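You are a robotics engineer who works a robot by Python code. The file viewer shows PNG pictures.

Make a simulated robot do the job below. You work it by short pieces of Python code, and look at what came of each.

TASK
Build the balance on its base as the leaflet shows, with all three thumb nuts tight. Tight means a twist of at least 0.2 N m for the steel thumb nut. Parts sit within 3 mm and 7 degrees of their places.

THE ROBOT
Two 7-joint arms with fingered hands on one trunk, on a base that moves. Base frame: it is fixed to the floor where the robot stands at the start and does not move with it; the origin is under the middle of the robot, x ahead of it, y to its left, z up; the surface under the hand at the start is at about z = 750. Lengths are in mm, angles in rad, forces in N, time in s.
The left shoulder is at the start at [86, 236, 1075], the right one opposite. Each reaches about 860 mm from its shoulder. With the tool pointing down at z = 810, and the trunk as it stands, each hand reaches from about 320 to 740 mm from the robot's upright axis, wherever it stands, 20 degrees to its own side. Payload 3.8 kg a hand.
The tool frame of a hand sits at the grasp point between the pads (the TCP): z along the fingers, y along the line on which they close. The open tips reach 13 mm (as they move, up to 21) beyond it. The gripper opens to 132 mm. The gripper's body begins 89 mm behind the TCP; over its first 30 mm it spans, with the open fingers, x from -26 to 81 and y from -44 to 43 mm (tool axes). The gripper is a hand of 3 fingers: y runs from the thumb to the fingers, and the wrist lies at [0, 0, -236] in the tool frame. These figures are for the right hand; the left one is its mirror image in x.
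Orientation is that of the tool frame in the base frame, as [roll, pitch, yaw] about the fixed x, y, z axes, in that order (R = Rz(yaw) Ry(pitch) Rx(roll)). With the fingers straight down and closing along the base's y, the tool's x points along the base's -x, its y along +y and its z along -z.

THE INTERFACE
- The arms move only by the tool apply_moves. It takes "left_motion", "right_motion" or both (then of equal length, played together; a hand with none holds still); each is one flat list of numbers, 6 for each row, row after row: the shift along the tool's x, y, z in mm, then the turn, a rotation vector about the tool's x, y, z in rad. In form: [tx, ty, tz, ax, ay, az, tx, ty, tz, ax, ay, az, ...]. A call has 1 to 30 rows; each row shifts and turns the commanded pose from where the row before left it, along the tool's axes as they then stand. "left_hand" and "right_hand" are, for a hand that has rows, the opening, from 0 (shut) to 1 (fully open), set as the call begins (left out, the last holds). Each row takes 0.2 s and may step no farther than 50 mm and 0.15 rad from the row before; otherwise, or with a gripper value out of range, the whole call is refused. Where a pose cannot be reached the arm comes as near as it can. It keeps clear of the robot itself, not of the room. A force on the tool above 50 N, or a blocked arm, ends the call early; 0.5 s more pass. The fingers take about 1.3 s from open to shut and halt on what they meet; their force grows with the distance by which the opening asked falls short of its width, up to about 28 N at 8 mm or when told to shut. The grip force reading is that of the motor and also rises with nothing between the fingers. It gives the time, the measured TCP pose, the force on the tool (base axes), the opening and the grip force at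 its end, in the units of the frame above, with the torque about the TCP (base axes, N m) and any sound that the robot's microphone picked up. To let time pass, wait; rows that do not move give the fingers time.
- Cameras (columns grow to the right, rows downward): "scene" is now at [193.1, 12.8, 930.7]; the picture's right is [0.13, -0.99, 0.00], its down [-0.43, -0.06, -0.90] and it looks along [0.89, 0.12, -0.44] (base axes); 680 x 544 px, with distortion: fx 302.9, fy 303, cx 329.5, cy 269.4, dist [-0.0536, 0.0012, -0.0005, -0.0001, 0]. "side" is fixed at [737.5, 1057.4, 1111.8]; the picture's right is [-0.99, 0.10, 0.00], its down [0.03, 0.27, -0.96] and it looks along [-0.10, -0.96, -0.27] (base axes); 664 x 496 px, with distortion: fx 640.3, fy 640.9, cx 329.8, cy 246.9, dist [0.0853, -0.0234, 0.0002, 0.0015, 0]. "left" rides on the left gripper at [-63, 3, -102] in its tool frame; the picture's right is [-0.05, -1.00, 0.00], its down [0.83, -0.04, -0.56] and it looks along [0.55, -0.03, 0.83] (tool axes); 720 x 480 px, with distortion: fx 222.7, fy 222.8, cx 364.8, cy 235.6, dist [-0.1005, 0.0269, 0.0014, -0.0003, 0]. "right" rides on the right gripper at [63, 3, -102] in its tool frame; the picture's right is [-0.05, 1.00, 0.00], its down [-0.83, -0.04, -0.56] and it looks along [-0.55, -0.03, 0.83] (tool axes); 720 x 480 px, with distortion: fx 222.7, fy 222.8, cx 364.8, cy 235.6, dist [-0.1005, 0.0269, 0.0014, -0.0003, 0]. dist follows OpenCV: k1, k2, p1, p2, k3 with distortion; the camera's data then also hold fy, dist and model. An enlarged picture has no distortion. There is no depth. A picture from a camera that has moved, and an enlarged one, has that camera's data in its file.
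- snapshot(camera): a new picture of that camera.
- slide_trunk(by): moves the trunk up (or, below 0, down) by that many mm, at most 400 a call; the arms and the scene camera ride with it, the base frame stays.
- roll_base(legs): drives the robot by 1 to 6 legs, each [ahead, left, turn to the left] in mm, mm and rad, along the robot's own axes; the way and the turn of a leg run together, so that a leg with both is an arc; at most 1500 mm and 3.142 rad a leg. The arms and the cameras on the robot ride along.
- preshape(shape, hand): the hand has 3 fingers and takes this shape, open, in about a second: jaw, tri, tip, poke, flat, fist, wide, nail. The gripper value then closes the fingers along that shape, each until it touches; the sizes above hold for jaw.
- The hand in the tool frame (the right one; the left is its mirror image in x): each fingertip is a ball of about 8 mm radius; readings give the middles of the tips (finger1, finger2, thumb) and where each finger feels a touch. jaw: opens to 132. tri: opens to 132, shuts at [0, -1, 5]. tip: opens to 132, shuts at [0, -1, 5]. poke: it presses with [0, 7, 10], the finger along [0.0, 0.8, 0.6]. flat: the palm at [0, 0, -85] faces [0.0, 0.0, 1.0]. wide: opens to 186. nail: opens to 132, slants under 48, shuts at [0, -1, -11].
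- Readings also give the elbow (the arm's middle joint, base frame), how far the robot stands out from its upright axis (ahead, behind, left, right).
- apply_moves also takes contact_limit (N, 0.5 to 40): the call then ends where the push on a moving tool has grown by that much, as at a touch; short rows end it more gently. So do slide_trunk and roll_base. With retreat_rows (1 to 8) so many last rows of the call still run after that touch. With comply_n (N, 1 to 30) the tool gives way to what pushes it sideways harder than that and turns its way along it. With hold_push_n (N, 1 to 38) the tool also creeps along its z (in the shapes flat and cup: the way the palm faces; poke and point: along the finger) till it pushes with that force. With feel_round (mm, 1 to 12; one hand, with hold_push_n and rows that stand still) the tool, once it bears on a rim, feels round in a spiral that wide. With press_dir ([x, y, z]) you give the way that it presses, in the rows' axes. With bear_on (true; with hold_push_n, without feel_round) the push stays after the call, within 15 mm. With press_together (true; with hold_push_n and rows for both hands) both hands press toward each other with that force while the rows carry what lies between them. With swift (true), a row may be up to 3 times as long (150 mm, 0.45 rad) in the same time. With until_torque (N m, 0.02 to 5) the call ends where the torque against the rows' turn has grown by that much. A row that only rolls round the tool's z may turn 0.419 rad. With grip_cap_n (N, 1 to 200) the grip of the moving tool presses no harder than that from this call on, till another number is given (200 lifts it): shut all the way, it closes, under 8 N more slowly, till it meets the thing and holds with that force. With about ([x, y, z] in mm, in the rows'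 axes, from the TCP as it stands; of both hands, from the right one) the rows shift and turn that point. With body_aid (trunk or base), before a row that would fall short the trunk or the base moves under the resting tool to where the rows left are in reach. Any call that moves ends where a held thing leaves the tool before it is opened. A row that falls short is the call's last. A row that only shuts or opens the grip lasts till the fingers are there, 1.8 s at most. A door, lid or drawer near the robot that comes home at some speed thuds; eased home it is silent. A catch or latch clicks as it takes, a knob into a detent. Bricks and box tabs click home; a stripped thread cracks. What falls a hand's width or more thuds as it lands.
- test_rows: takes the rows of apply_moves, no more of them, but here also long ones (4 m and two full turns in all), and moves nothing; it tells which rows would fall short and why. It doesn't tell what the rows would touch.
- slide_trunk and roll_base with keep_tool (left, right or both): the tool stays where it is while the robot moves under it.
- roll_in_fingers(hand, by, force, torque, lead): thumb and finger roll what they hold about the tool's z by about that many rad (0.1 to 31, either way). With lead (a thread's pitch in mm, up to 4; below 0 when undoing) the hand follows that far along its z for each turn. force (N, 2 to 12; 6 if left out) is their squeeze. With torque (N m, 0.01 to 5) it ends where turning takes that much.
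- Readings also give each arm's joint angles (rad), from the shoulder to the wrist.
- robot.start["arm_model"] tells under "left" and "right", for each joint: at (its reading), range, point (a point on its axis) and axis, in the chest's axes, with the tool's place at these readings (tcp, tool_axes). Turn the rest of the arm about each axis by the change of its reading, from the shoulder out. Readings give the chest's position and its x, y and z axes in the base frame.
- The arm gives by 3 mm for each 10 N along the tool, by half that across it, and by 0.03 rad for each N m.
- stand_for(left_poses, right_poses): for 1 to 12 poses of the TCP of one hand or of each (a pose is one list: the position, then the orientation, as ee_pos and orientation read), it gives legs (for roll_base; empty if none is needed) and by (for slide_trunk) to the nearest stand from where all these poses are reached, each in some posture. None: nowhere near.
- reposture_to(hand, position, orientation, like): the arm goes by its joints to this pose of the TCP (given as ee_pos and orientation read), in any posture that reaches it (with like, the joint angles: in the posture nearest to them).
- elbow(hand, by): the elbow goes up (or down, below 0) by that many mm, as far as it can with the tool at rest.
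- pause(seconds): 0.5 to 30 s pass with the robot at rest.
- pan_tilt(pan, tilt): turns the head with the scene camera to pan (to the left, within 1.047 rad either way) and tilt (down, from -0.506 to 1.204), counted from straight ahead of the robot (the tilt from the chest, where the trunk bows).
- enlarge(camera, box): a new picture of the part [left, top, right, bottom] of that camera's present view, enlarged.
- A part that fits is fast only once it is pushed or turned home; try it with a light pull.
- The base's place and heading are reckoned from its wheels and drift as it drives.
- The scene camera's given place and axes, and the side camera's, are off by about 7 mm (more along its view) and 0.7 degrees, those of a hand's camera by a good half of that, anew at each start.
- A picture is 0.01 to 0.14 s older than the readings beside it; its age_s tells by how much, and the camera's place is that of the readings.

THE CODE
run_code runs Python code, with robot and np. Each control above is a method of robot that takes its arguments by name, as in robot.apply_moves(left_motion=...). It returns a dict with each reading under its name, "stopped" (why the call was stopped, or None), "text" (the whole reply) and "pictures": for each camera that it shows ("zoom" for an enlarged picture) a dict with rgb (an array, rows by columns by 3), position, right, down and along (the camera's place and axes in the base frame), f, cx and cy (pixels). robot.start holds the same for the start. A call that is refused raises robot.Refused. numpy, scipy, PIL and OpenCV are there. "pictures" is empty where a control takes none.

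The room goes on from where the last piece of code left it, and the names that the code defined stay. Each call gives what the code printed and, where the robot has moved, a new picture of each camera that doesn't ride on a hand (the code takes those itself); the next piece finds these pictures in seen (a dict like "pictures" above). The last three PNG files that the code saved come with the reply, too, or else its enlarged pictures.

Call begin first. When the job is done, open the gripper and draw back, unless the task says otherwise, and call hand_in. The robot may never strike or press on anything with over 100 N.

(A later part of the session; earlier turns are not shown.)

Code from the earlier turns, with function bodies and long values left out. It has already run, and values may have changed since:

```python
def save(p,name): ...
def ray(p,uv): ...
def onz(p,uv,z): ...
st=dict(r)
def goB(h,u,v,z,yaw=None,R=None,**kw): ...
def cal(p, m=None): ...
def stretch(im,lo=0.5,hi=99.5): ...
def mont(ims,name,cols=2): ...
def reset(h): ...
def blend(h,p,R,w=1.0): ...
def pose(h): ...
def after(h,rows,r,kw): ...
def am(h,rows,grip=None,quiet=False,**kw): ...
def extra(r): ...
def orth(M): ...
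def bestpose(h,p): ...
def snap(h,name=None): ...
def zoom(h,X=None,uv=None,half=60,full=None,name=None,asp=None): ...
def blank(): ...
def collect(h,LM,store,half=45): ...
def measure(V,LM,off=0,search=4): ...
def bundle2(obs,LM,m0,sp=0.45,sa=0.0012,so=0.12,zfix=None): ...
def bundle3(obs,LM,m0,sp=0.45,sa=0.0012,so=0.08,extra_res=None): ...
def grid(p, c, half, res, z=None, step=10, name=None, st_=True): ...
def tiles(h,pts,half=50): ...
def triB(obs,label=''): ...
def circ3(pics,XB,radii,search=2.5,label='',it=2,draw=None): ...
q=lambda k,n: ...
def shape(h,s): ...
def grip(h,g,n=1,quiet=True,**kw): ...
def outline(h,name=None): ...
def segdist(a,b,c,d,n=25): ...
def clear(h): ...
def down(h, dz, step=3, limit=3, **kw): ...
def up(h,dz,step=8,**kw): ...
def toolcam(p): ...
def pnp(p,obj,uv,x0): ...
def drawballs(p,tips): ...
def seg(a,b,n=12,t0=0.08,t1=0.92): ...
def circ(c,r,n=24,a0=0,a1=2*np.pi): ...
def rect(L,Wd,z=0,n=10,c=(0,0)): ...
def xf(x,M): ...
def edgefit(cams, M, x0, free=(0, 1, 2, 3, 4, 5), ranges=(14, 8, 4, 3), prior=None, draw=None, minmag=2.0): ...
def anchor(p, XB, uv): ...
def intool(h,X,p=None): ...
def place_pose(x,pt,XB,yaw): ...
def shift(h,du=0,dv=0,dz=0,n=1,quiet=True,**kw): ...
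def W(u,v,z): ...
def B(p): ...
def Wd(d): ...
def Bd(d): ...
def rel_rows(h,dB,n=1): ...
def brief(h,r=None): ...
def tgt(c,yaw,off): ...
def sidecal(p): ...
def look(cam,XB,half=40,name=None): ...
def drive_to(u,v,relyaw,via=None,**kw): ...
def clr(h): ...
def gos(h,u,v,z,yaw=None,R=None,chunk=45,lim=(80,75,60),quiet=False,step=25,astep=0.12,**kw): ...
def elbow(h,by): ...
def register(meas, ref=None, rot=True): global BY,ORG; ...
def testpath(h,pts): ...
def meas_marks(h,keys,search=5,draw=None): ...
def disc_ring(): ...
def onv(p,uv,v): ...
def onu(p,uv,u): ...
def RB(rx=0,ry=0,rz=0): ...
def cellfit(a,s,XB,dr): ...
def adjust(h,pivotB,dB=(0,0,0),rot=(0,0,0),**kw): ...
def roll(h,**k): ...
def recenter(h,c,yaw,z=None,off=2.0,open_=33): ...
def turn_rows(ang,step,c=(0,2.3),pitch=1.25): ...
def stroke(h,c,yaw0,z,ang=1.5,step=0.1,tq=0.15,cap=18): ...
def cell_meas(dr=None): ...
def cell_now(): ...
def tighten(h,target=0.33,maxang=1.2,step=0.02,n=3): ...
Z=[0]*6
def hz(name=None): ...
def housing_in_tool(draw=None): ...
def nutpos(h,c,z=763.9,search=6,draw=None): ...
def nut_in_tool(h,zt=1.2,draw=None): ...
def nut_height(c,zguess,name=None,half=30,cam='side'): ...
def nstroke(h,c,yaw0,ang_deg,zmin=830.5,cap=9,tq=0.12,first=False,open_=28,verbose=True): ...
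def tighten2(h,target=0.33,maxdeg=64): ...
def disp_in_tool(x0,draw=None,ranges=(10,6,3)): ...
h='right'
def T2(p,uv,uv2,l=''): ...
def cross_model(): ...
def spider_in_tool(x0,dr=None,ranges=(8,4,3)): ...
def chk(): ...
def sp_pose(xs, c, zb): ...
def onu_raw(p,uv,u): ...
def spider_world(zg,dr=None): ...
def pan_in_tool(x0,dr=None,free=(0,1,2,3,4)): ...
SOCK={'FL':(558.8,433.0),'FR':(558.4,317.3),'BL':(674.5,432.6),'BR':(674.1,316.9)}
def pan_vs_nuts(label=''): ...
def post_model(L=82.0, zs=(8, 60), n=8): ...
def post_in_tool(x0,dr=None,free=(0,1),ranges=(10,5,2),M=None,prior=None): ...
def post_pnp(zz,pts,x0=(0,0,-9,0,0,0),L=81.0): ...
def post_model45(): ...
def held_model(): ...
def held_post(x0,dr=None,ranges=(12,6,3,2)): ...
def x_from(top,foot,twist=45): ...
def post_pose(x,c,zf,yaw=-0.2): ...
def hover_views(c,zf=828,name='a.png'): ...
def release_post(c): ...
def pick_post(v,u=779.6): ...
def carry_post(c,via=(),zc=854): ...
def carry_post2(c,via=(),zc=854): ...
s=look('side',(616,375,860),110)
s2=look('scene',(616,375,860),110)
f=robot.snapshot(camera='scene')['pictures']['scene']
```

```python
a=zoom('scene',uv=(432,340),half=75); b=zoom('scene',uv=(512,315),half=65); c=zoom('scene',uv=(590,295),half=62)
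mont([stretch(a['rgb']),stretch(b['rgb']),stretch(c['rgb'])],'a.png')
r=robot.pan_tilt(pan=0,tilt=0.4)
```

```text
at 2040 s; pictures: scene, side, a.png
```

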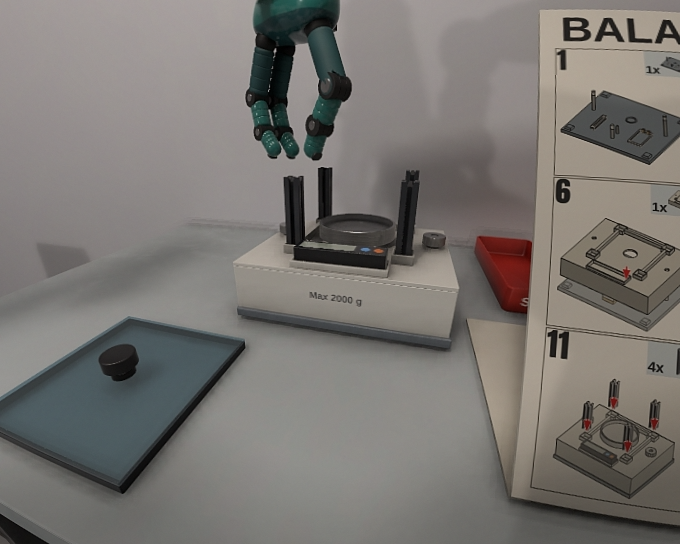

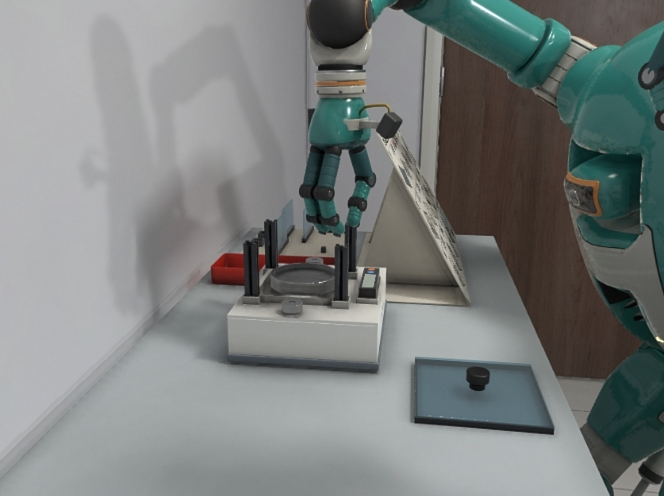

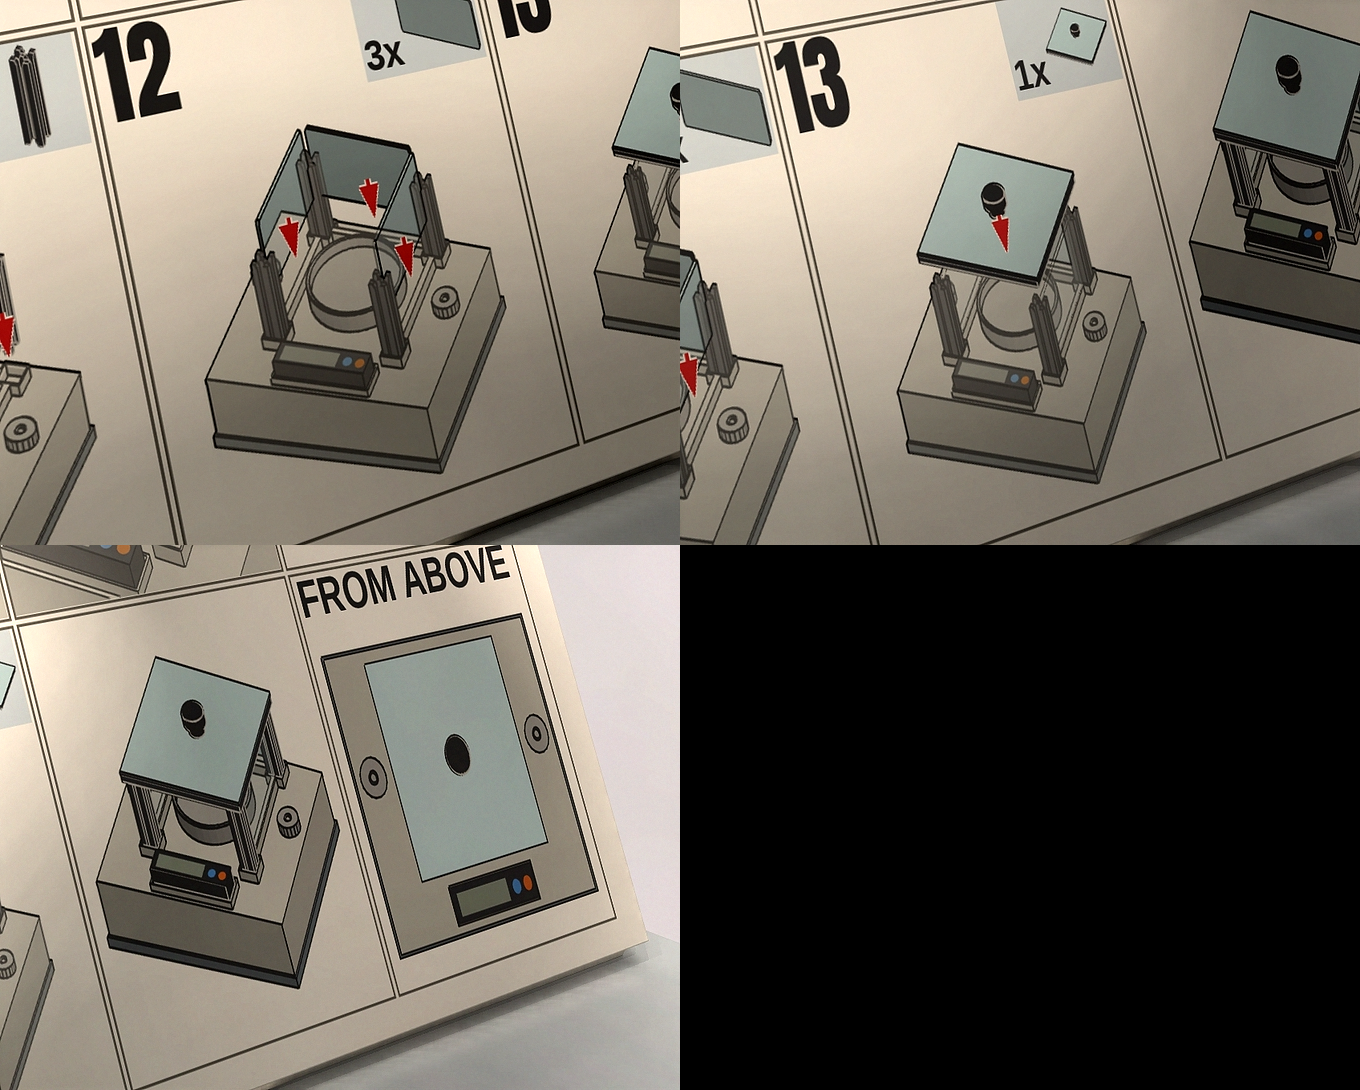

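```python
print(robot.apply_moves(right_motion=Z)['text'][-900:])
for yaw in (-90,90):
    for c in [(730,-12),(737,-117),(698,-112)]:
        print(yaw,c,end=' ')
        testpath(h,[(616,400,960,-30),(725,240,960,yaw*0.5),(c[0],c[1],930,yaw),(c[0],c[1],810,yaw)])
```

```text
22.4, 3.5]]
left_joint angles: [1.817, 2.149, -0.805, 2.14, -0.951, 1.859, -0.688]
left_elbow: [189.1, 773.5, 1194.8]
right_ee_pos: [643.0, 290.4, 926.4]
right_orientation: [-3.138, -0.024, 2.374]
right_force: [1.2, -0.1, 0.3]
right_mean force: [-0.54, -0.18, -0.48]
right_torque: [0.02, -0.02, -0.02]
right_grip_width: 30.8
right_grip_force: 0.1
right_shape: tip
right_fingertips: [[12.6, 22.7, 5.3], [-11.1, 23.0, 5.6], [0.3, -24.2, 3.9]]
right_joint angles: [2.52, 0.593, -1.864, 1.428, 2.19, -1.262, 0.387]
right_elbow: [519.4, 24.8, 1237.6]
right joints allow a turn about the tool's z of: [2.967, -3.491]
trunk travel left (down, up): [-374.0, 108.0]
robot x, y, heading: [135.5, 230.7, 0.033]
stands out: [566.0, 280.0, 614.0, 301.0]
chest position: [177.8, 235.8, 1072.7]
chest axes: [[0.8912, 0.0306, -0.4525], [-0.0343, 0.9994, 0.0], [0.4522, 0.0155, 0.8918]]
head pan, tilt: [0.002, 0.401]
-90 (730, -12) every row is in reach
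-90 (737, -117) every row is in reach
-90 (698, -112) every row is in reach
90 (730, -12) every row is in reach
90 (737, -117) every row is in reach
90 (698, -112) every row is in reach
at 2040 s; pictures: scene, side
```

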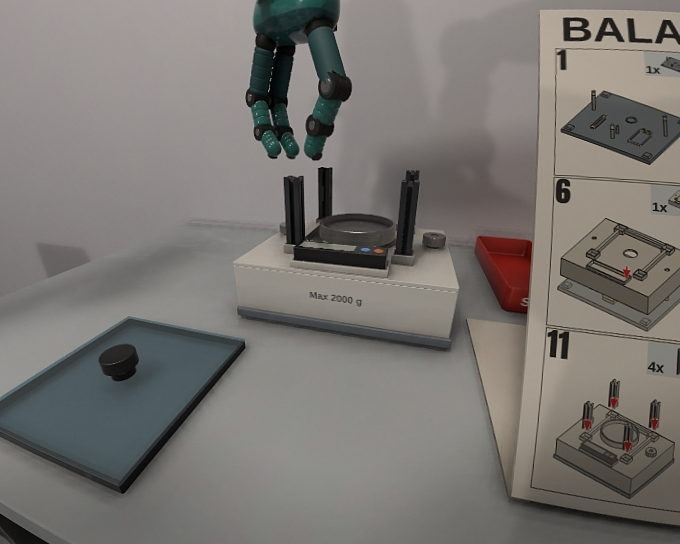

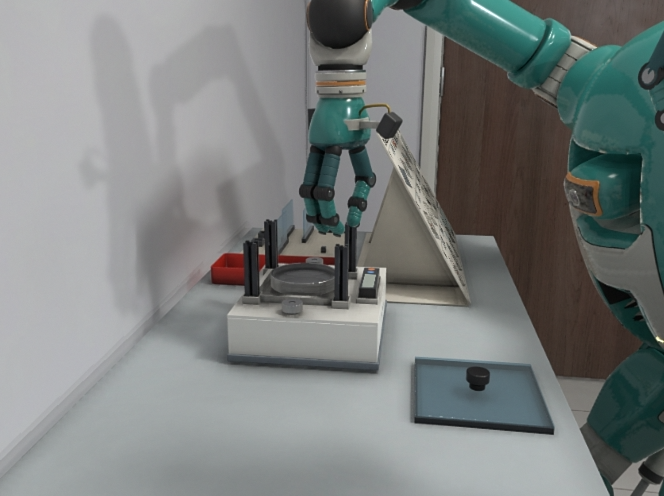

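```python
r=up(h,20,step=10)
gos(h,616,385,946,-30,quiet=True)
gos(h,725,240,946,0)
gos(h,740,-60,900,0)
f=snap(h); 
g=grid(f,(730,-65,820),(140,80),0.3)
mont([stretch(f['rgb']),g],'a.png',cols=1)
```

```text
right B=[559.2 429.1 946.6] raw=[559.5 430.  946.9] yaw=-30.6 tilt=1.4 FB=[-0.2 -0.4  0.3] TB=[-0.02  0.01  0.01] w=30.8 gf=0.1
right B=[725.1 240.1 946.2] raw=[725.8 240.6 948.2] yaw=0.0 tilt=0.1 FB=[ 0.6  0.4 -0.4] TB=[ 0.03 -0.01 -0.02] w=30.8 gf=0.1
   min clearance [176. 186. 160.] now [176. 186. 197.] elbow [ 525.   21. 1206.]
right B=[739.9 -60.  899.9] raw=[739.3 -60.4 898.7] yaw=0.0 tilt=0.1 FB=[0.7 0.4 0.3] TB=[-0.   -0.04 -0.01] w=30.8 gf=0.0
   min clearance [174. 147. 201.] now [174. 147. 212.] elbow [ 458. -150. 1177.]
at 2052 s; pictures: scene, side, a.png
```

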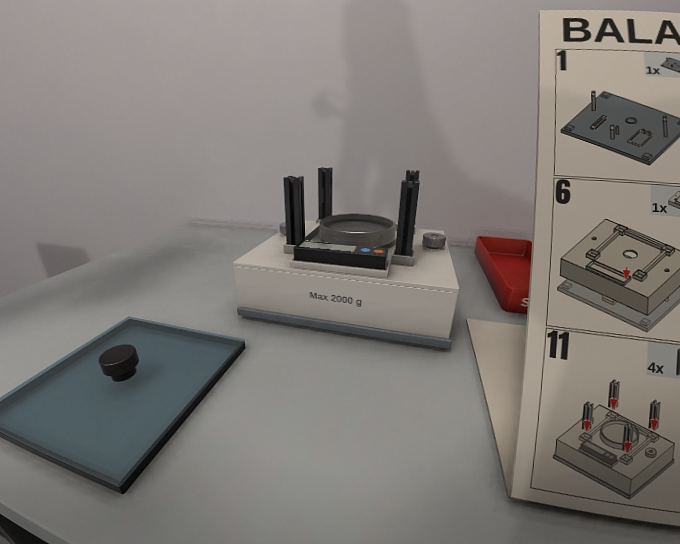

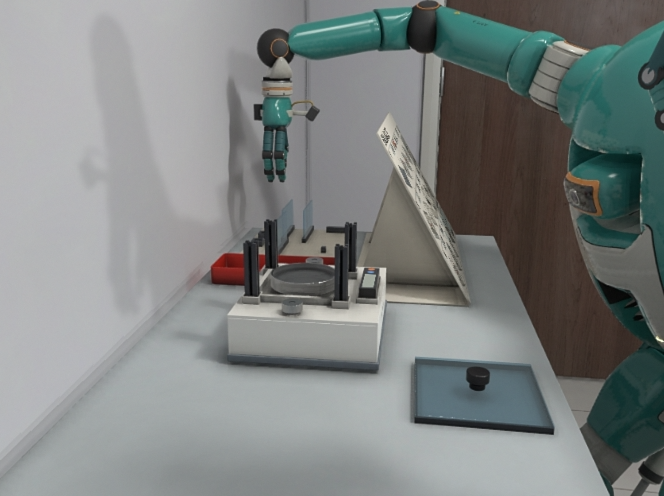

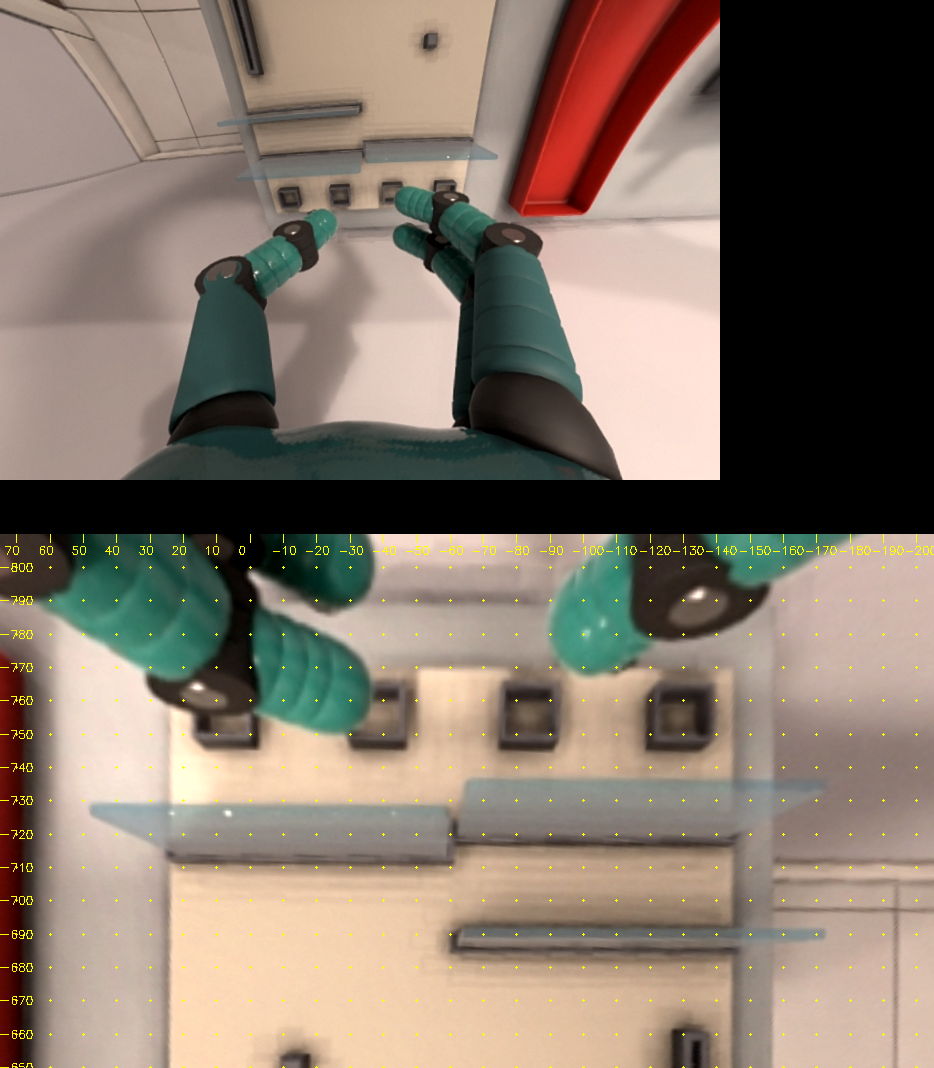

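```python
PV={}
def pview(key,X,half=130):
    PV[key]=zoom(h,X=W(*X),half=half); return PV[key]
pview('a1',(728,-6,800),100); pview('a2',(715,-118,800),100)
gos(h,700,-60,890,0,quiet=True)
pview('b1',(728,-6,800),100); pview('b2',(715,-118,800),100)
mont([stretch(PV[k]['rgb']) for k in ('a1','a2','b1','b2')],'a.png')
```

```text
at 2053 s; pictures: scene, side, a.png
```

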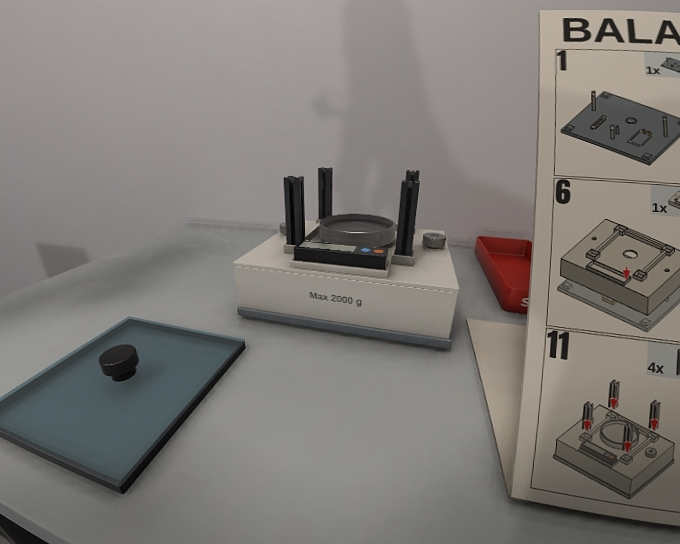

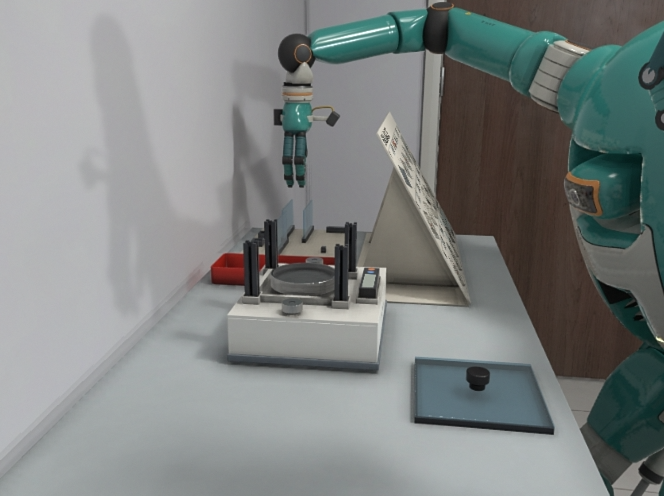

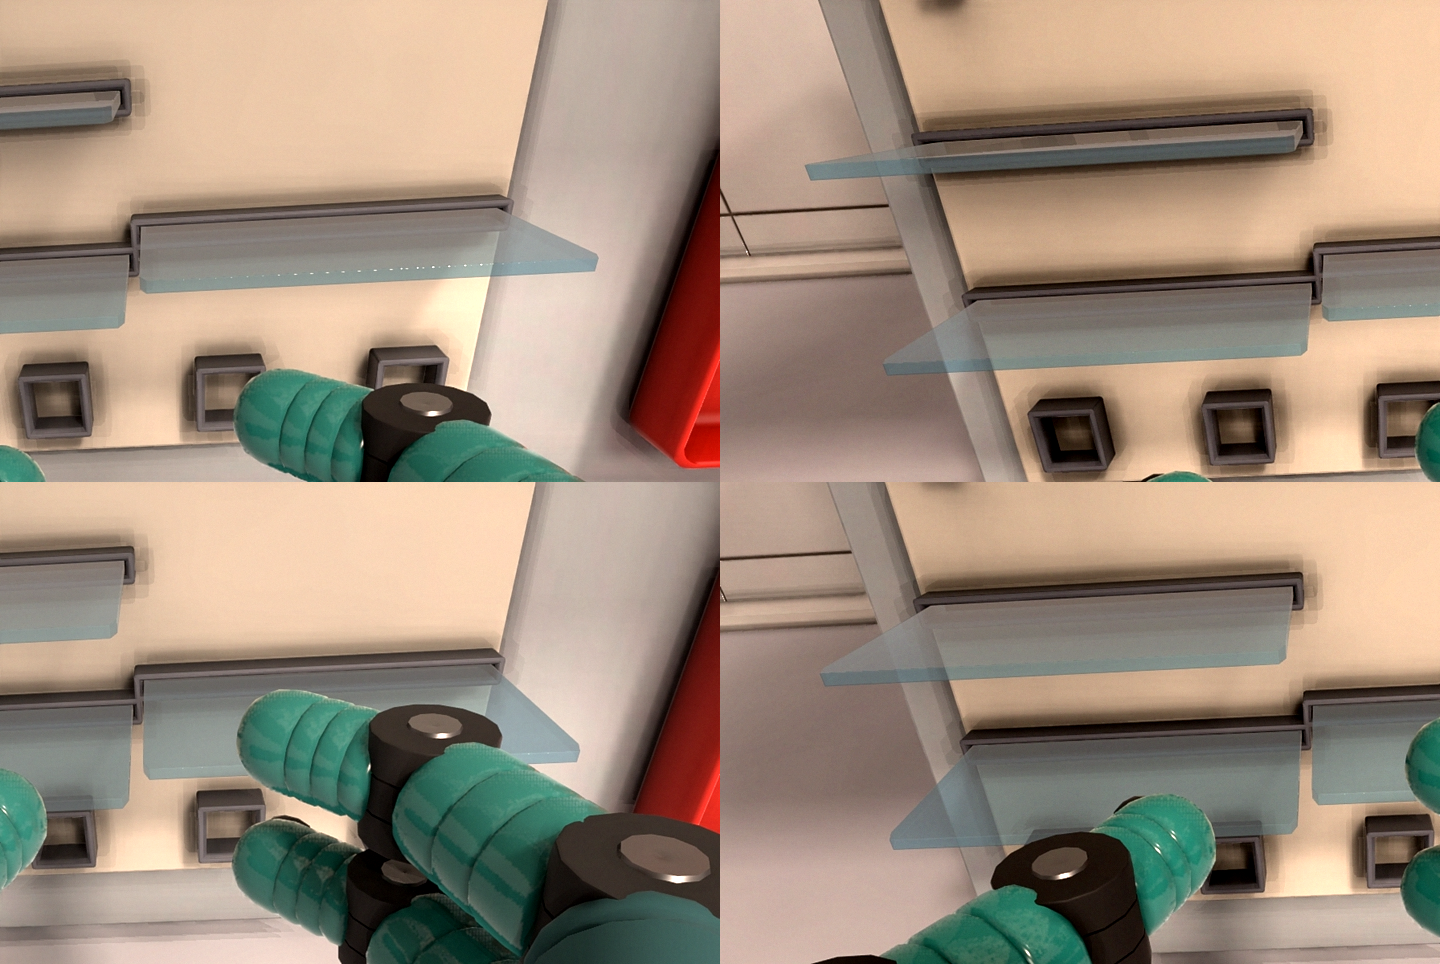

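```python
triB([(PV['a1'],(596,270)),(PV['b1'],(578,279))],'p1 L')
triB([(PV['a1'],(146,293)),(PV['b1'],(150,297))],'p1 R')
triB([(PV['a2'],(90,180)),(PV['b2'],(103,204))],'p3 R')
triB([(PV['a2'],(574,151)),(PV['b2'],(560,181))],'p3 L')
triB([(PV['a2'],(166,375)),(PV['b2'],(173,367))],'p2 R')
triB([(PV['a2'],(582,355)),(PV['b2'],(572,352))],'p2 L')
gos(h,727,-6,880,-90)
pview('c1',(727,-6,800),110)
f=snap(h)
s=look('side',(720,-60,800),35)
mont([stretch(PV['c1']['rgb']),stretch(f['rgb']),s['rgb']],'a.png')
```

```text
p1 L [729.14  48.05 820.69] [0.37, 0.37]
p1 R [728.93 -58.47 820.09] [0.23, 0.23]
p3 R [ 691.65 -172.21  820.69] [0.29, 0.29]
p3 L [691.99 -64.77 821.01] [0.92, 0.92]
p2 R [ 736.64 -173.    819.63] [0.07, 0.07]
p2 L [736.73 -65.65 820.98] [0.38, 0.38]
right B=[727.   -6.  880.2] raw=[727.4  -5.8 882.1] yaw=-90.0 tilt=0.2 FB=[ 0.6  0.8 -0.2] TB=[-0.04 -0.03 -0.02] w=30.8 gf=0.0
   min clearance [179. 140. 178.] now [179. 147. 200.] elbow [ 467. -133. 1187.]
at 2058 s; pictures: scene, side, a.png
```

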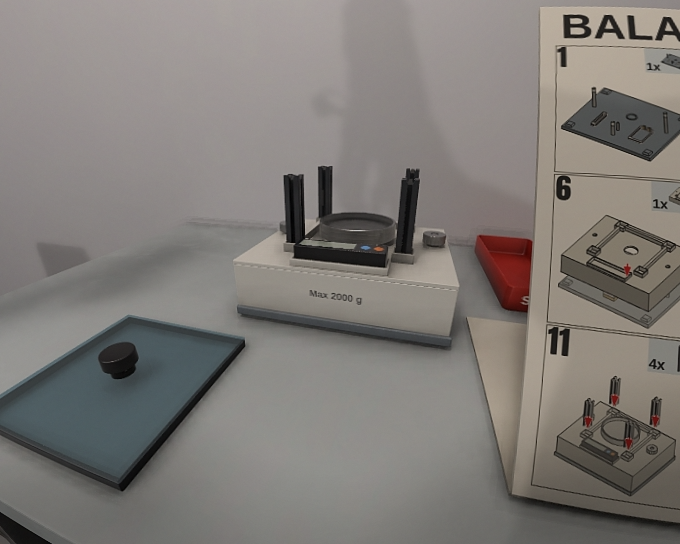

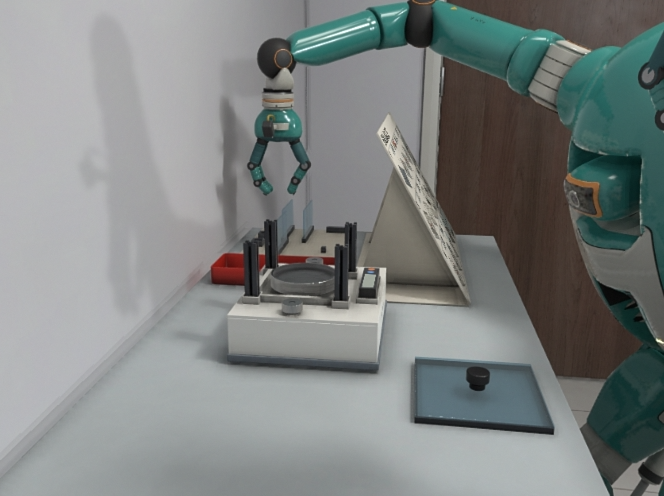

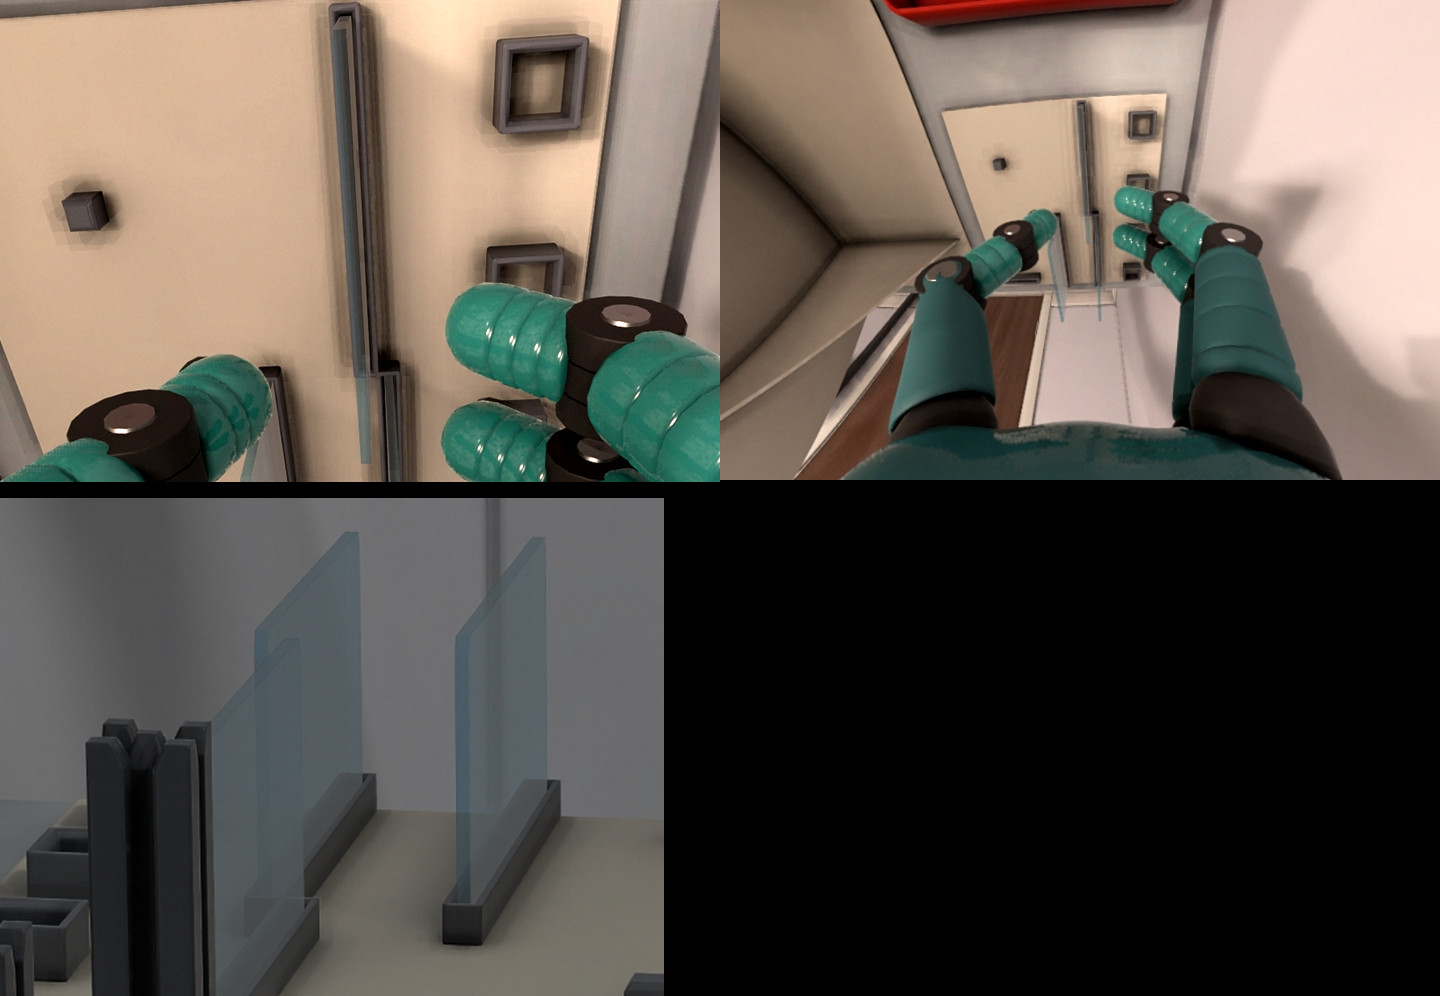

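```python
for uv in [(335,30),(347,29),(361,463),(371,462)]:
    print(uv, B(onz(cal(PV['c1']),uv,820.7)).round(2))
r=grip(h,18/132,n=2)
r=goB(h,727.9,-5.2,840,-90,step=8)
z1=zoom(h,uv=(362,110),half=70); z2=zoom(h,uv=(368,340),half=70); f=snap(h)
mont([stretch(z1['rgb']),stretch(z2['rgb']),stretch(f['rgb'])],'a.png'); print(st['right_fingertips'])
```

```text
(335, 30) [725.67  46.84 820.7 ]
(347, 29) [728.1   46.85 820.7 ]
(361, 463) [724.31 -61.04 820.7 ]
(371, 462) [727.21 -60.86 820.7 ]
right B=[727.9  -5.3 840.1] raw=[727.3  -6.9 841.6] yaw=-90.0 tilt=0.1 FB=[-0.5  1.3  0.7] TB=[ 0.    0.   -0.01] w=18.0 gf=0.0
[[11.7, 17.0, 5.0], [-12.5, 16.9, 4.3], [-0.2, -17.9, 3.7]]
at 2061 s; pictures: scene, side, a.png
```

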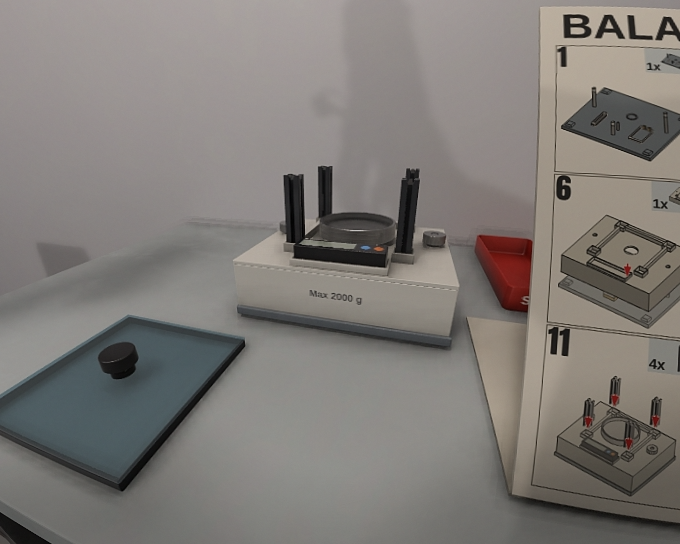

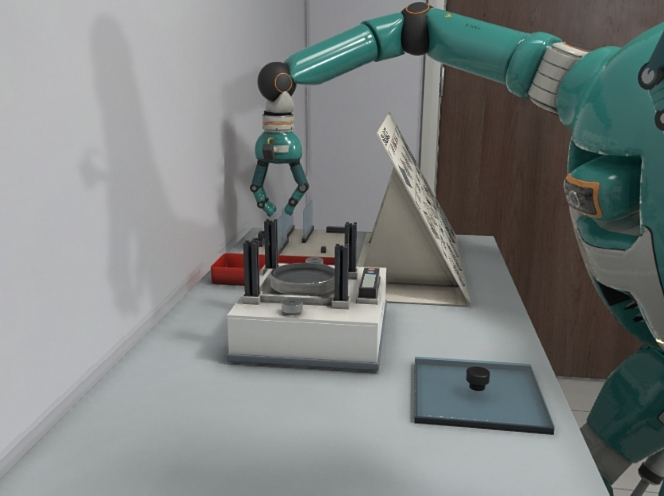

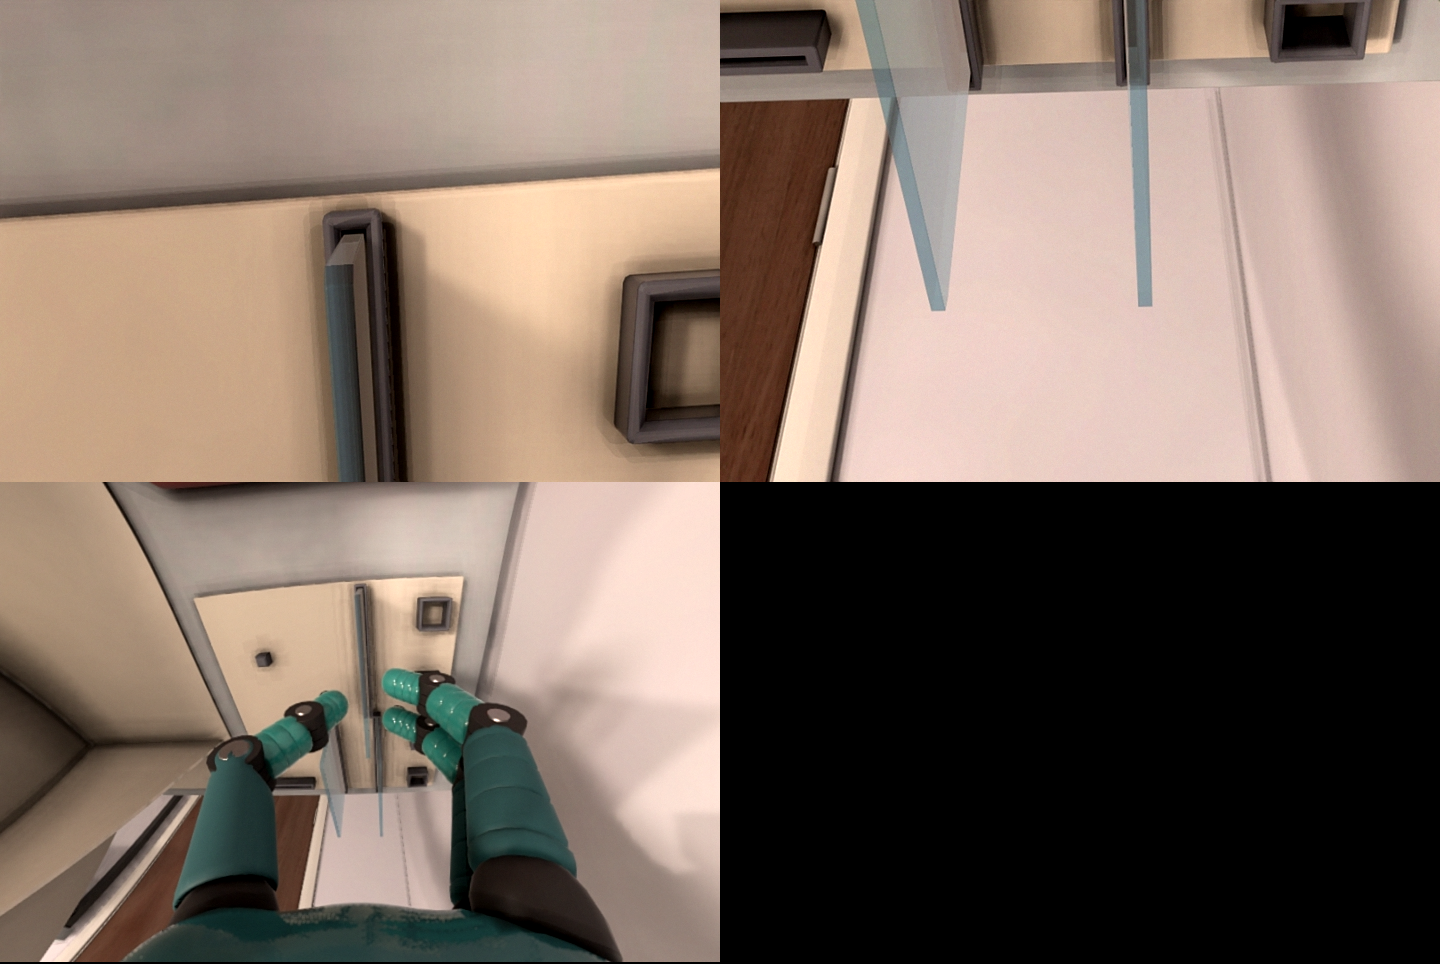

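```python
def ontz(p,uv,z):
    c=toolcam(p); o,d=ray(c,uv) if isinstance(ray(c,uv),tuple) else (c['position'],ray(c,uv))
    return o+d*(z-o[2])/d[2]
for uv,zz in [((326,265),21.3),((353,264),21.3),((326,285),19.3),((354,285),19.3),((343,235),75),((364,234),75)]:
    print(uv,ontz(z1,uv,zz).round(2))
z3=zoom(h,uv=(368,255),half=45)
mont([stretch(z3['rgb'])],'a.png')
```

```text
Traceback (most recent call last):
  File "code225", line 5, in <module>
    print(uv,ontz(z1,uv,zz).round(2))
             ~~~~^^^^^^^^^^
  File "code225", line 3, in ontz
    return o+d*(z-o[2])/d[2]
                        ~^^^
IndexError: index 2 is out of bounds for axis 0 with size 1
at 2061 s; pictures: none, as the robot has not moved
```

```python
def ontz(p,uv,z): return np.array(onz(toolcam(p),uv,z)).reshape(-1)
for uv,zz in [((326,265),21.3),((353,264),21.3),((326,285),19.3),((354,285),19.3),((343,235),75),((364,234),75)]:
    print(uv,ontz(z1,uv,zz).round(2))
z3=zoom(h,uv=(368,255),half=45)
mont([stretch(z3['rgb'])],'a.png')
```

```text
(326, 265) [52.94 -2.26 21.3 ]
(353, 264) [52.87  0.56 21.3 ]
(326, 285) [51.27 -2.31 19.3 ]
(354, 285) [51.11  0.59 19.3 ]
(343, 235) [53.13 -2.25 75.  ]
(364, 234) [53.08  0.86 75.  ]
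at 2061 s; pictures: a.png
```

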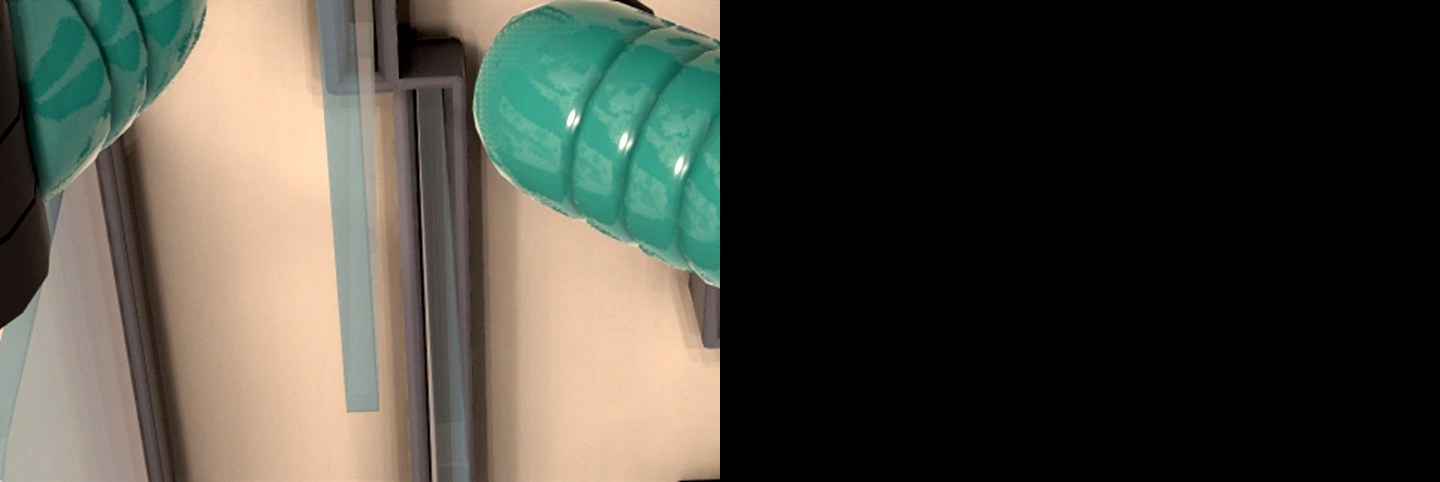

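```python
for uv,zz in [((347,411),19.3),((379,411),19.3)]:
    print(uv,ontz(z3,uv,zz).round(2))
print(onz(cal(z3),(363,411),820.7), B(onz(cal(z3),(363,411),820.7)))
r=down(h,19.3+9,step=4,limit=3)
z1=zoom(h,uv=(362,125),half=60); z3=zoom(h,uv=(368,300),half=45); f=snap(h)
mont([stretch(z1['rgb']),stretch(z3['rgb']),stretch(f['rgb'])],'a.png'); print(st['right_fingertips'])
```

```text
(347, 411) [-55.17  -2.4   19.3 ]
(379, 411) [-55.32   0.57  19.3 ]
[ 691.798 -226.662  820.7  ] [726.477 -61.765 820.7  ]
right B=[727.8  -5.3 812. ] raw=[727.6  -5.1 813.8] yaw=-90.1 tilt=0.1 FB=[ 0.4  0.1 -0.4] TB=[-0.    0.02  0.  ] w=18.0 gf=0.1
[[11.7, 17.0, 5.0], [-12.5, 16.9, 4.3], [-0.2, -17.9, 3.7]]
at 2063 s; pictures: scene, side, a.png
```

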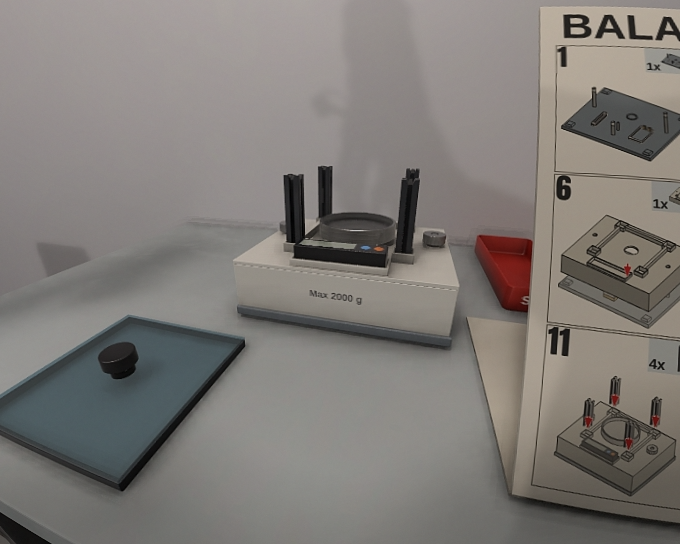

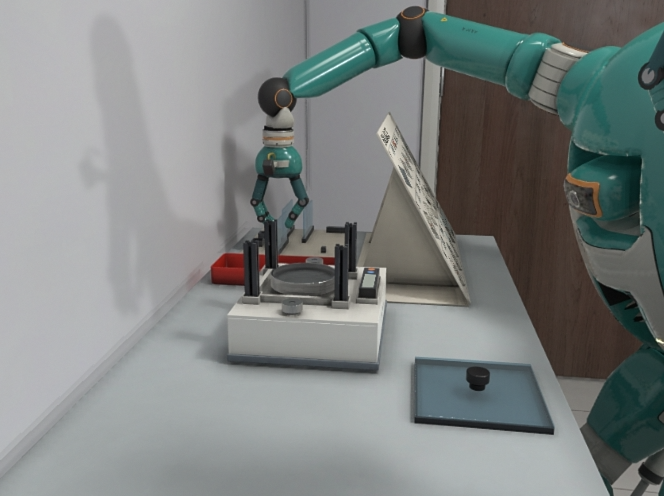

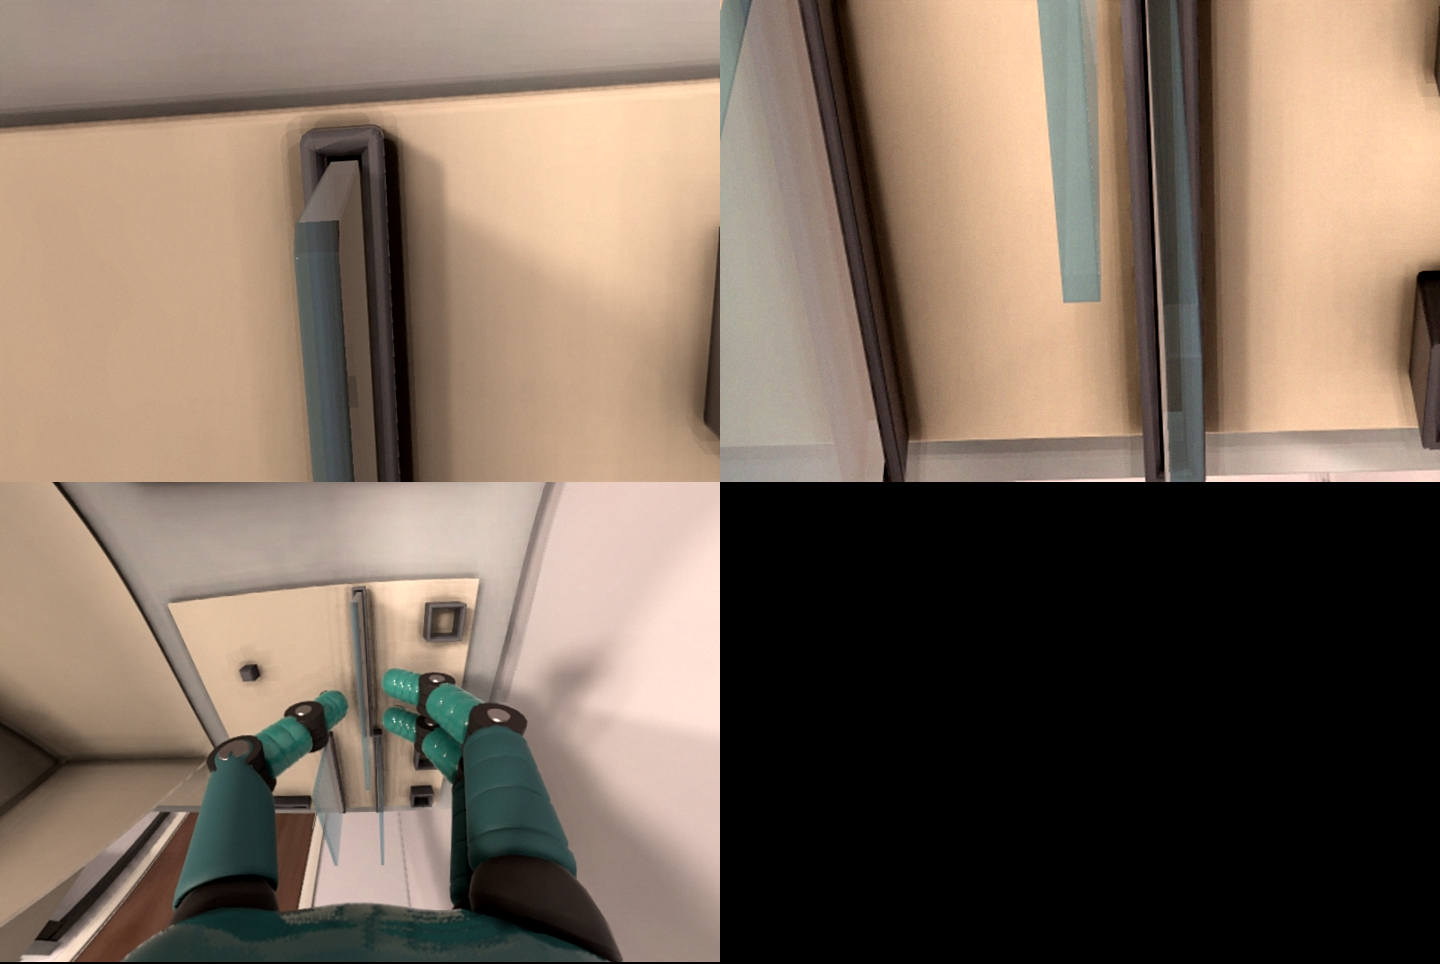

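```python
for zt in (-8.7,-11):
  print('top z',zt)
  for p,uv,zz in [(z1,(298,223),zt+2),(z1,(338,221),zt+2),(z1,(297,252),zt),(z1,(340,251),zt),(z1,(331,162),zt+56),(z1,(360,160),zt+56),(z3,(344,302),zt),(z3,(381,302),zt)]:
    print(uv,ontz(p,uv,zz).round(2))
```

```text
top z -8.7
(298, 223) [52.04 -2.45 -6.7 ]
(338, 221) [52.01  0.29 -6.7 ]
(297, 252) [50.5  -2.54 -8.7 ]
(340, 251) [50.4   0.37 -8.7 ]
(331, 162) [52.39 -2.27 47.3 ]
(360, 160) [52.4   0.78 47.3 ]
(344, 302) [-56.06  -2.66  -8.7 ]
(381, 302) [-56.21   0.36  -8.7 ]
top z -11
(298, 223) [52.26 -2.29 -9.  ]
(338, 221) [52.22  0.38 -9.  ]
(297, 252) [ 50.76  -2.37 -11.  ]
(340, 251) [ 50.66   0.46 -11.  ]
(331, 162) [52.52 -2.17 45.  ]
(360, 160) [52.53  0.84 45.  ]
(344, 302) [-53.14  -2.49 -11.  ]
(381, 302) [-53.29   0.45 -11.  ]
at 2063 s; pictures: none, as the robot has not moved
```

```python
r=am(h,[[-1.2,-0.5,0,0,0,0]],quiet=True)
r=grip(h,8/132,n=3); chk()
r=grip(h,0,n=5,grip_cap_n=12); chk(); print(st['right_fingertips'])
r=up(h,4,step=1); 
r=am(h,[Z]*15,quiet=True); chk(); print(st['right_fingertips'])
z1=zoom(h,uv=(362,125),half=60); z3=zoom(h,uv=(368,300),half=45); s=look('side',(727,-5,800),35)
mont([stretch(z1['rgb']),stretch(z3['rgb']),s['rgb']],'a.png')
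```

```text
w 5.8 gf 2.0 [[12.2, 2.1, 4.0], None, [0.3, -1.2, 2.9]] [-1.   0.2  0.5]
  w 3.0 gf 12.1 [[12.0, 1.9, 4.2], [-11.3, 2.1, 3.2], [0.2, -1.5, 2.8]] [ 0.  -0.1  0.8]
[[11.8, 7.6, 4.6], [-12.4, 7.9, 3.4], [1.1, -7.7, 3.0]]
right B=[727.2  -6.5 816.3] raw=[726.4  -6.2 817.6] yaw=-90.1 tilt=0.1 FB=[-0.8 -0.5 -0.5] TB=[ 0.01 -0.03  0.  ] w=2.3 gf=11.7
   >> right_touch: [[13.0, 2.4, 4.3], [-11.7, 2.1, 4.1], [0.5, -0.8, 3.0]]
  w 2.3 gf 12.3 [[12.3, 2.6, 3.9], [-11.5, 2.3, 3.8], [-0.7, -0.6, 2.3]] [-0.  -0.7  0.3]
[[11.8, 7.6, 4.6], [-11.8, 8.3, 4.6], [0.0, -7.7, 2.8]]
at 2070 s; pictures: scene, side, a.png
```

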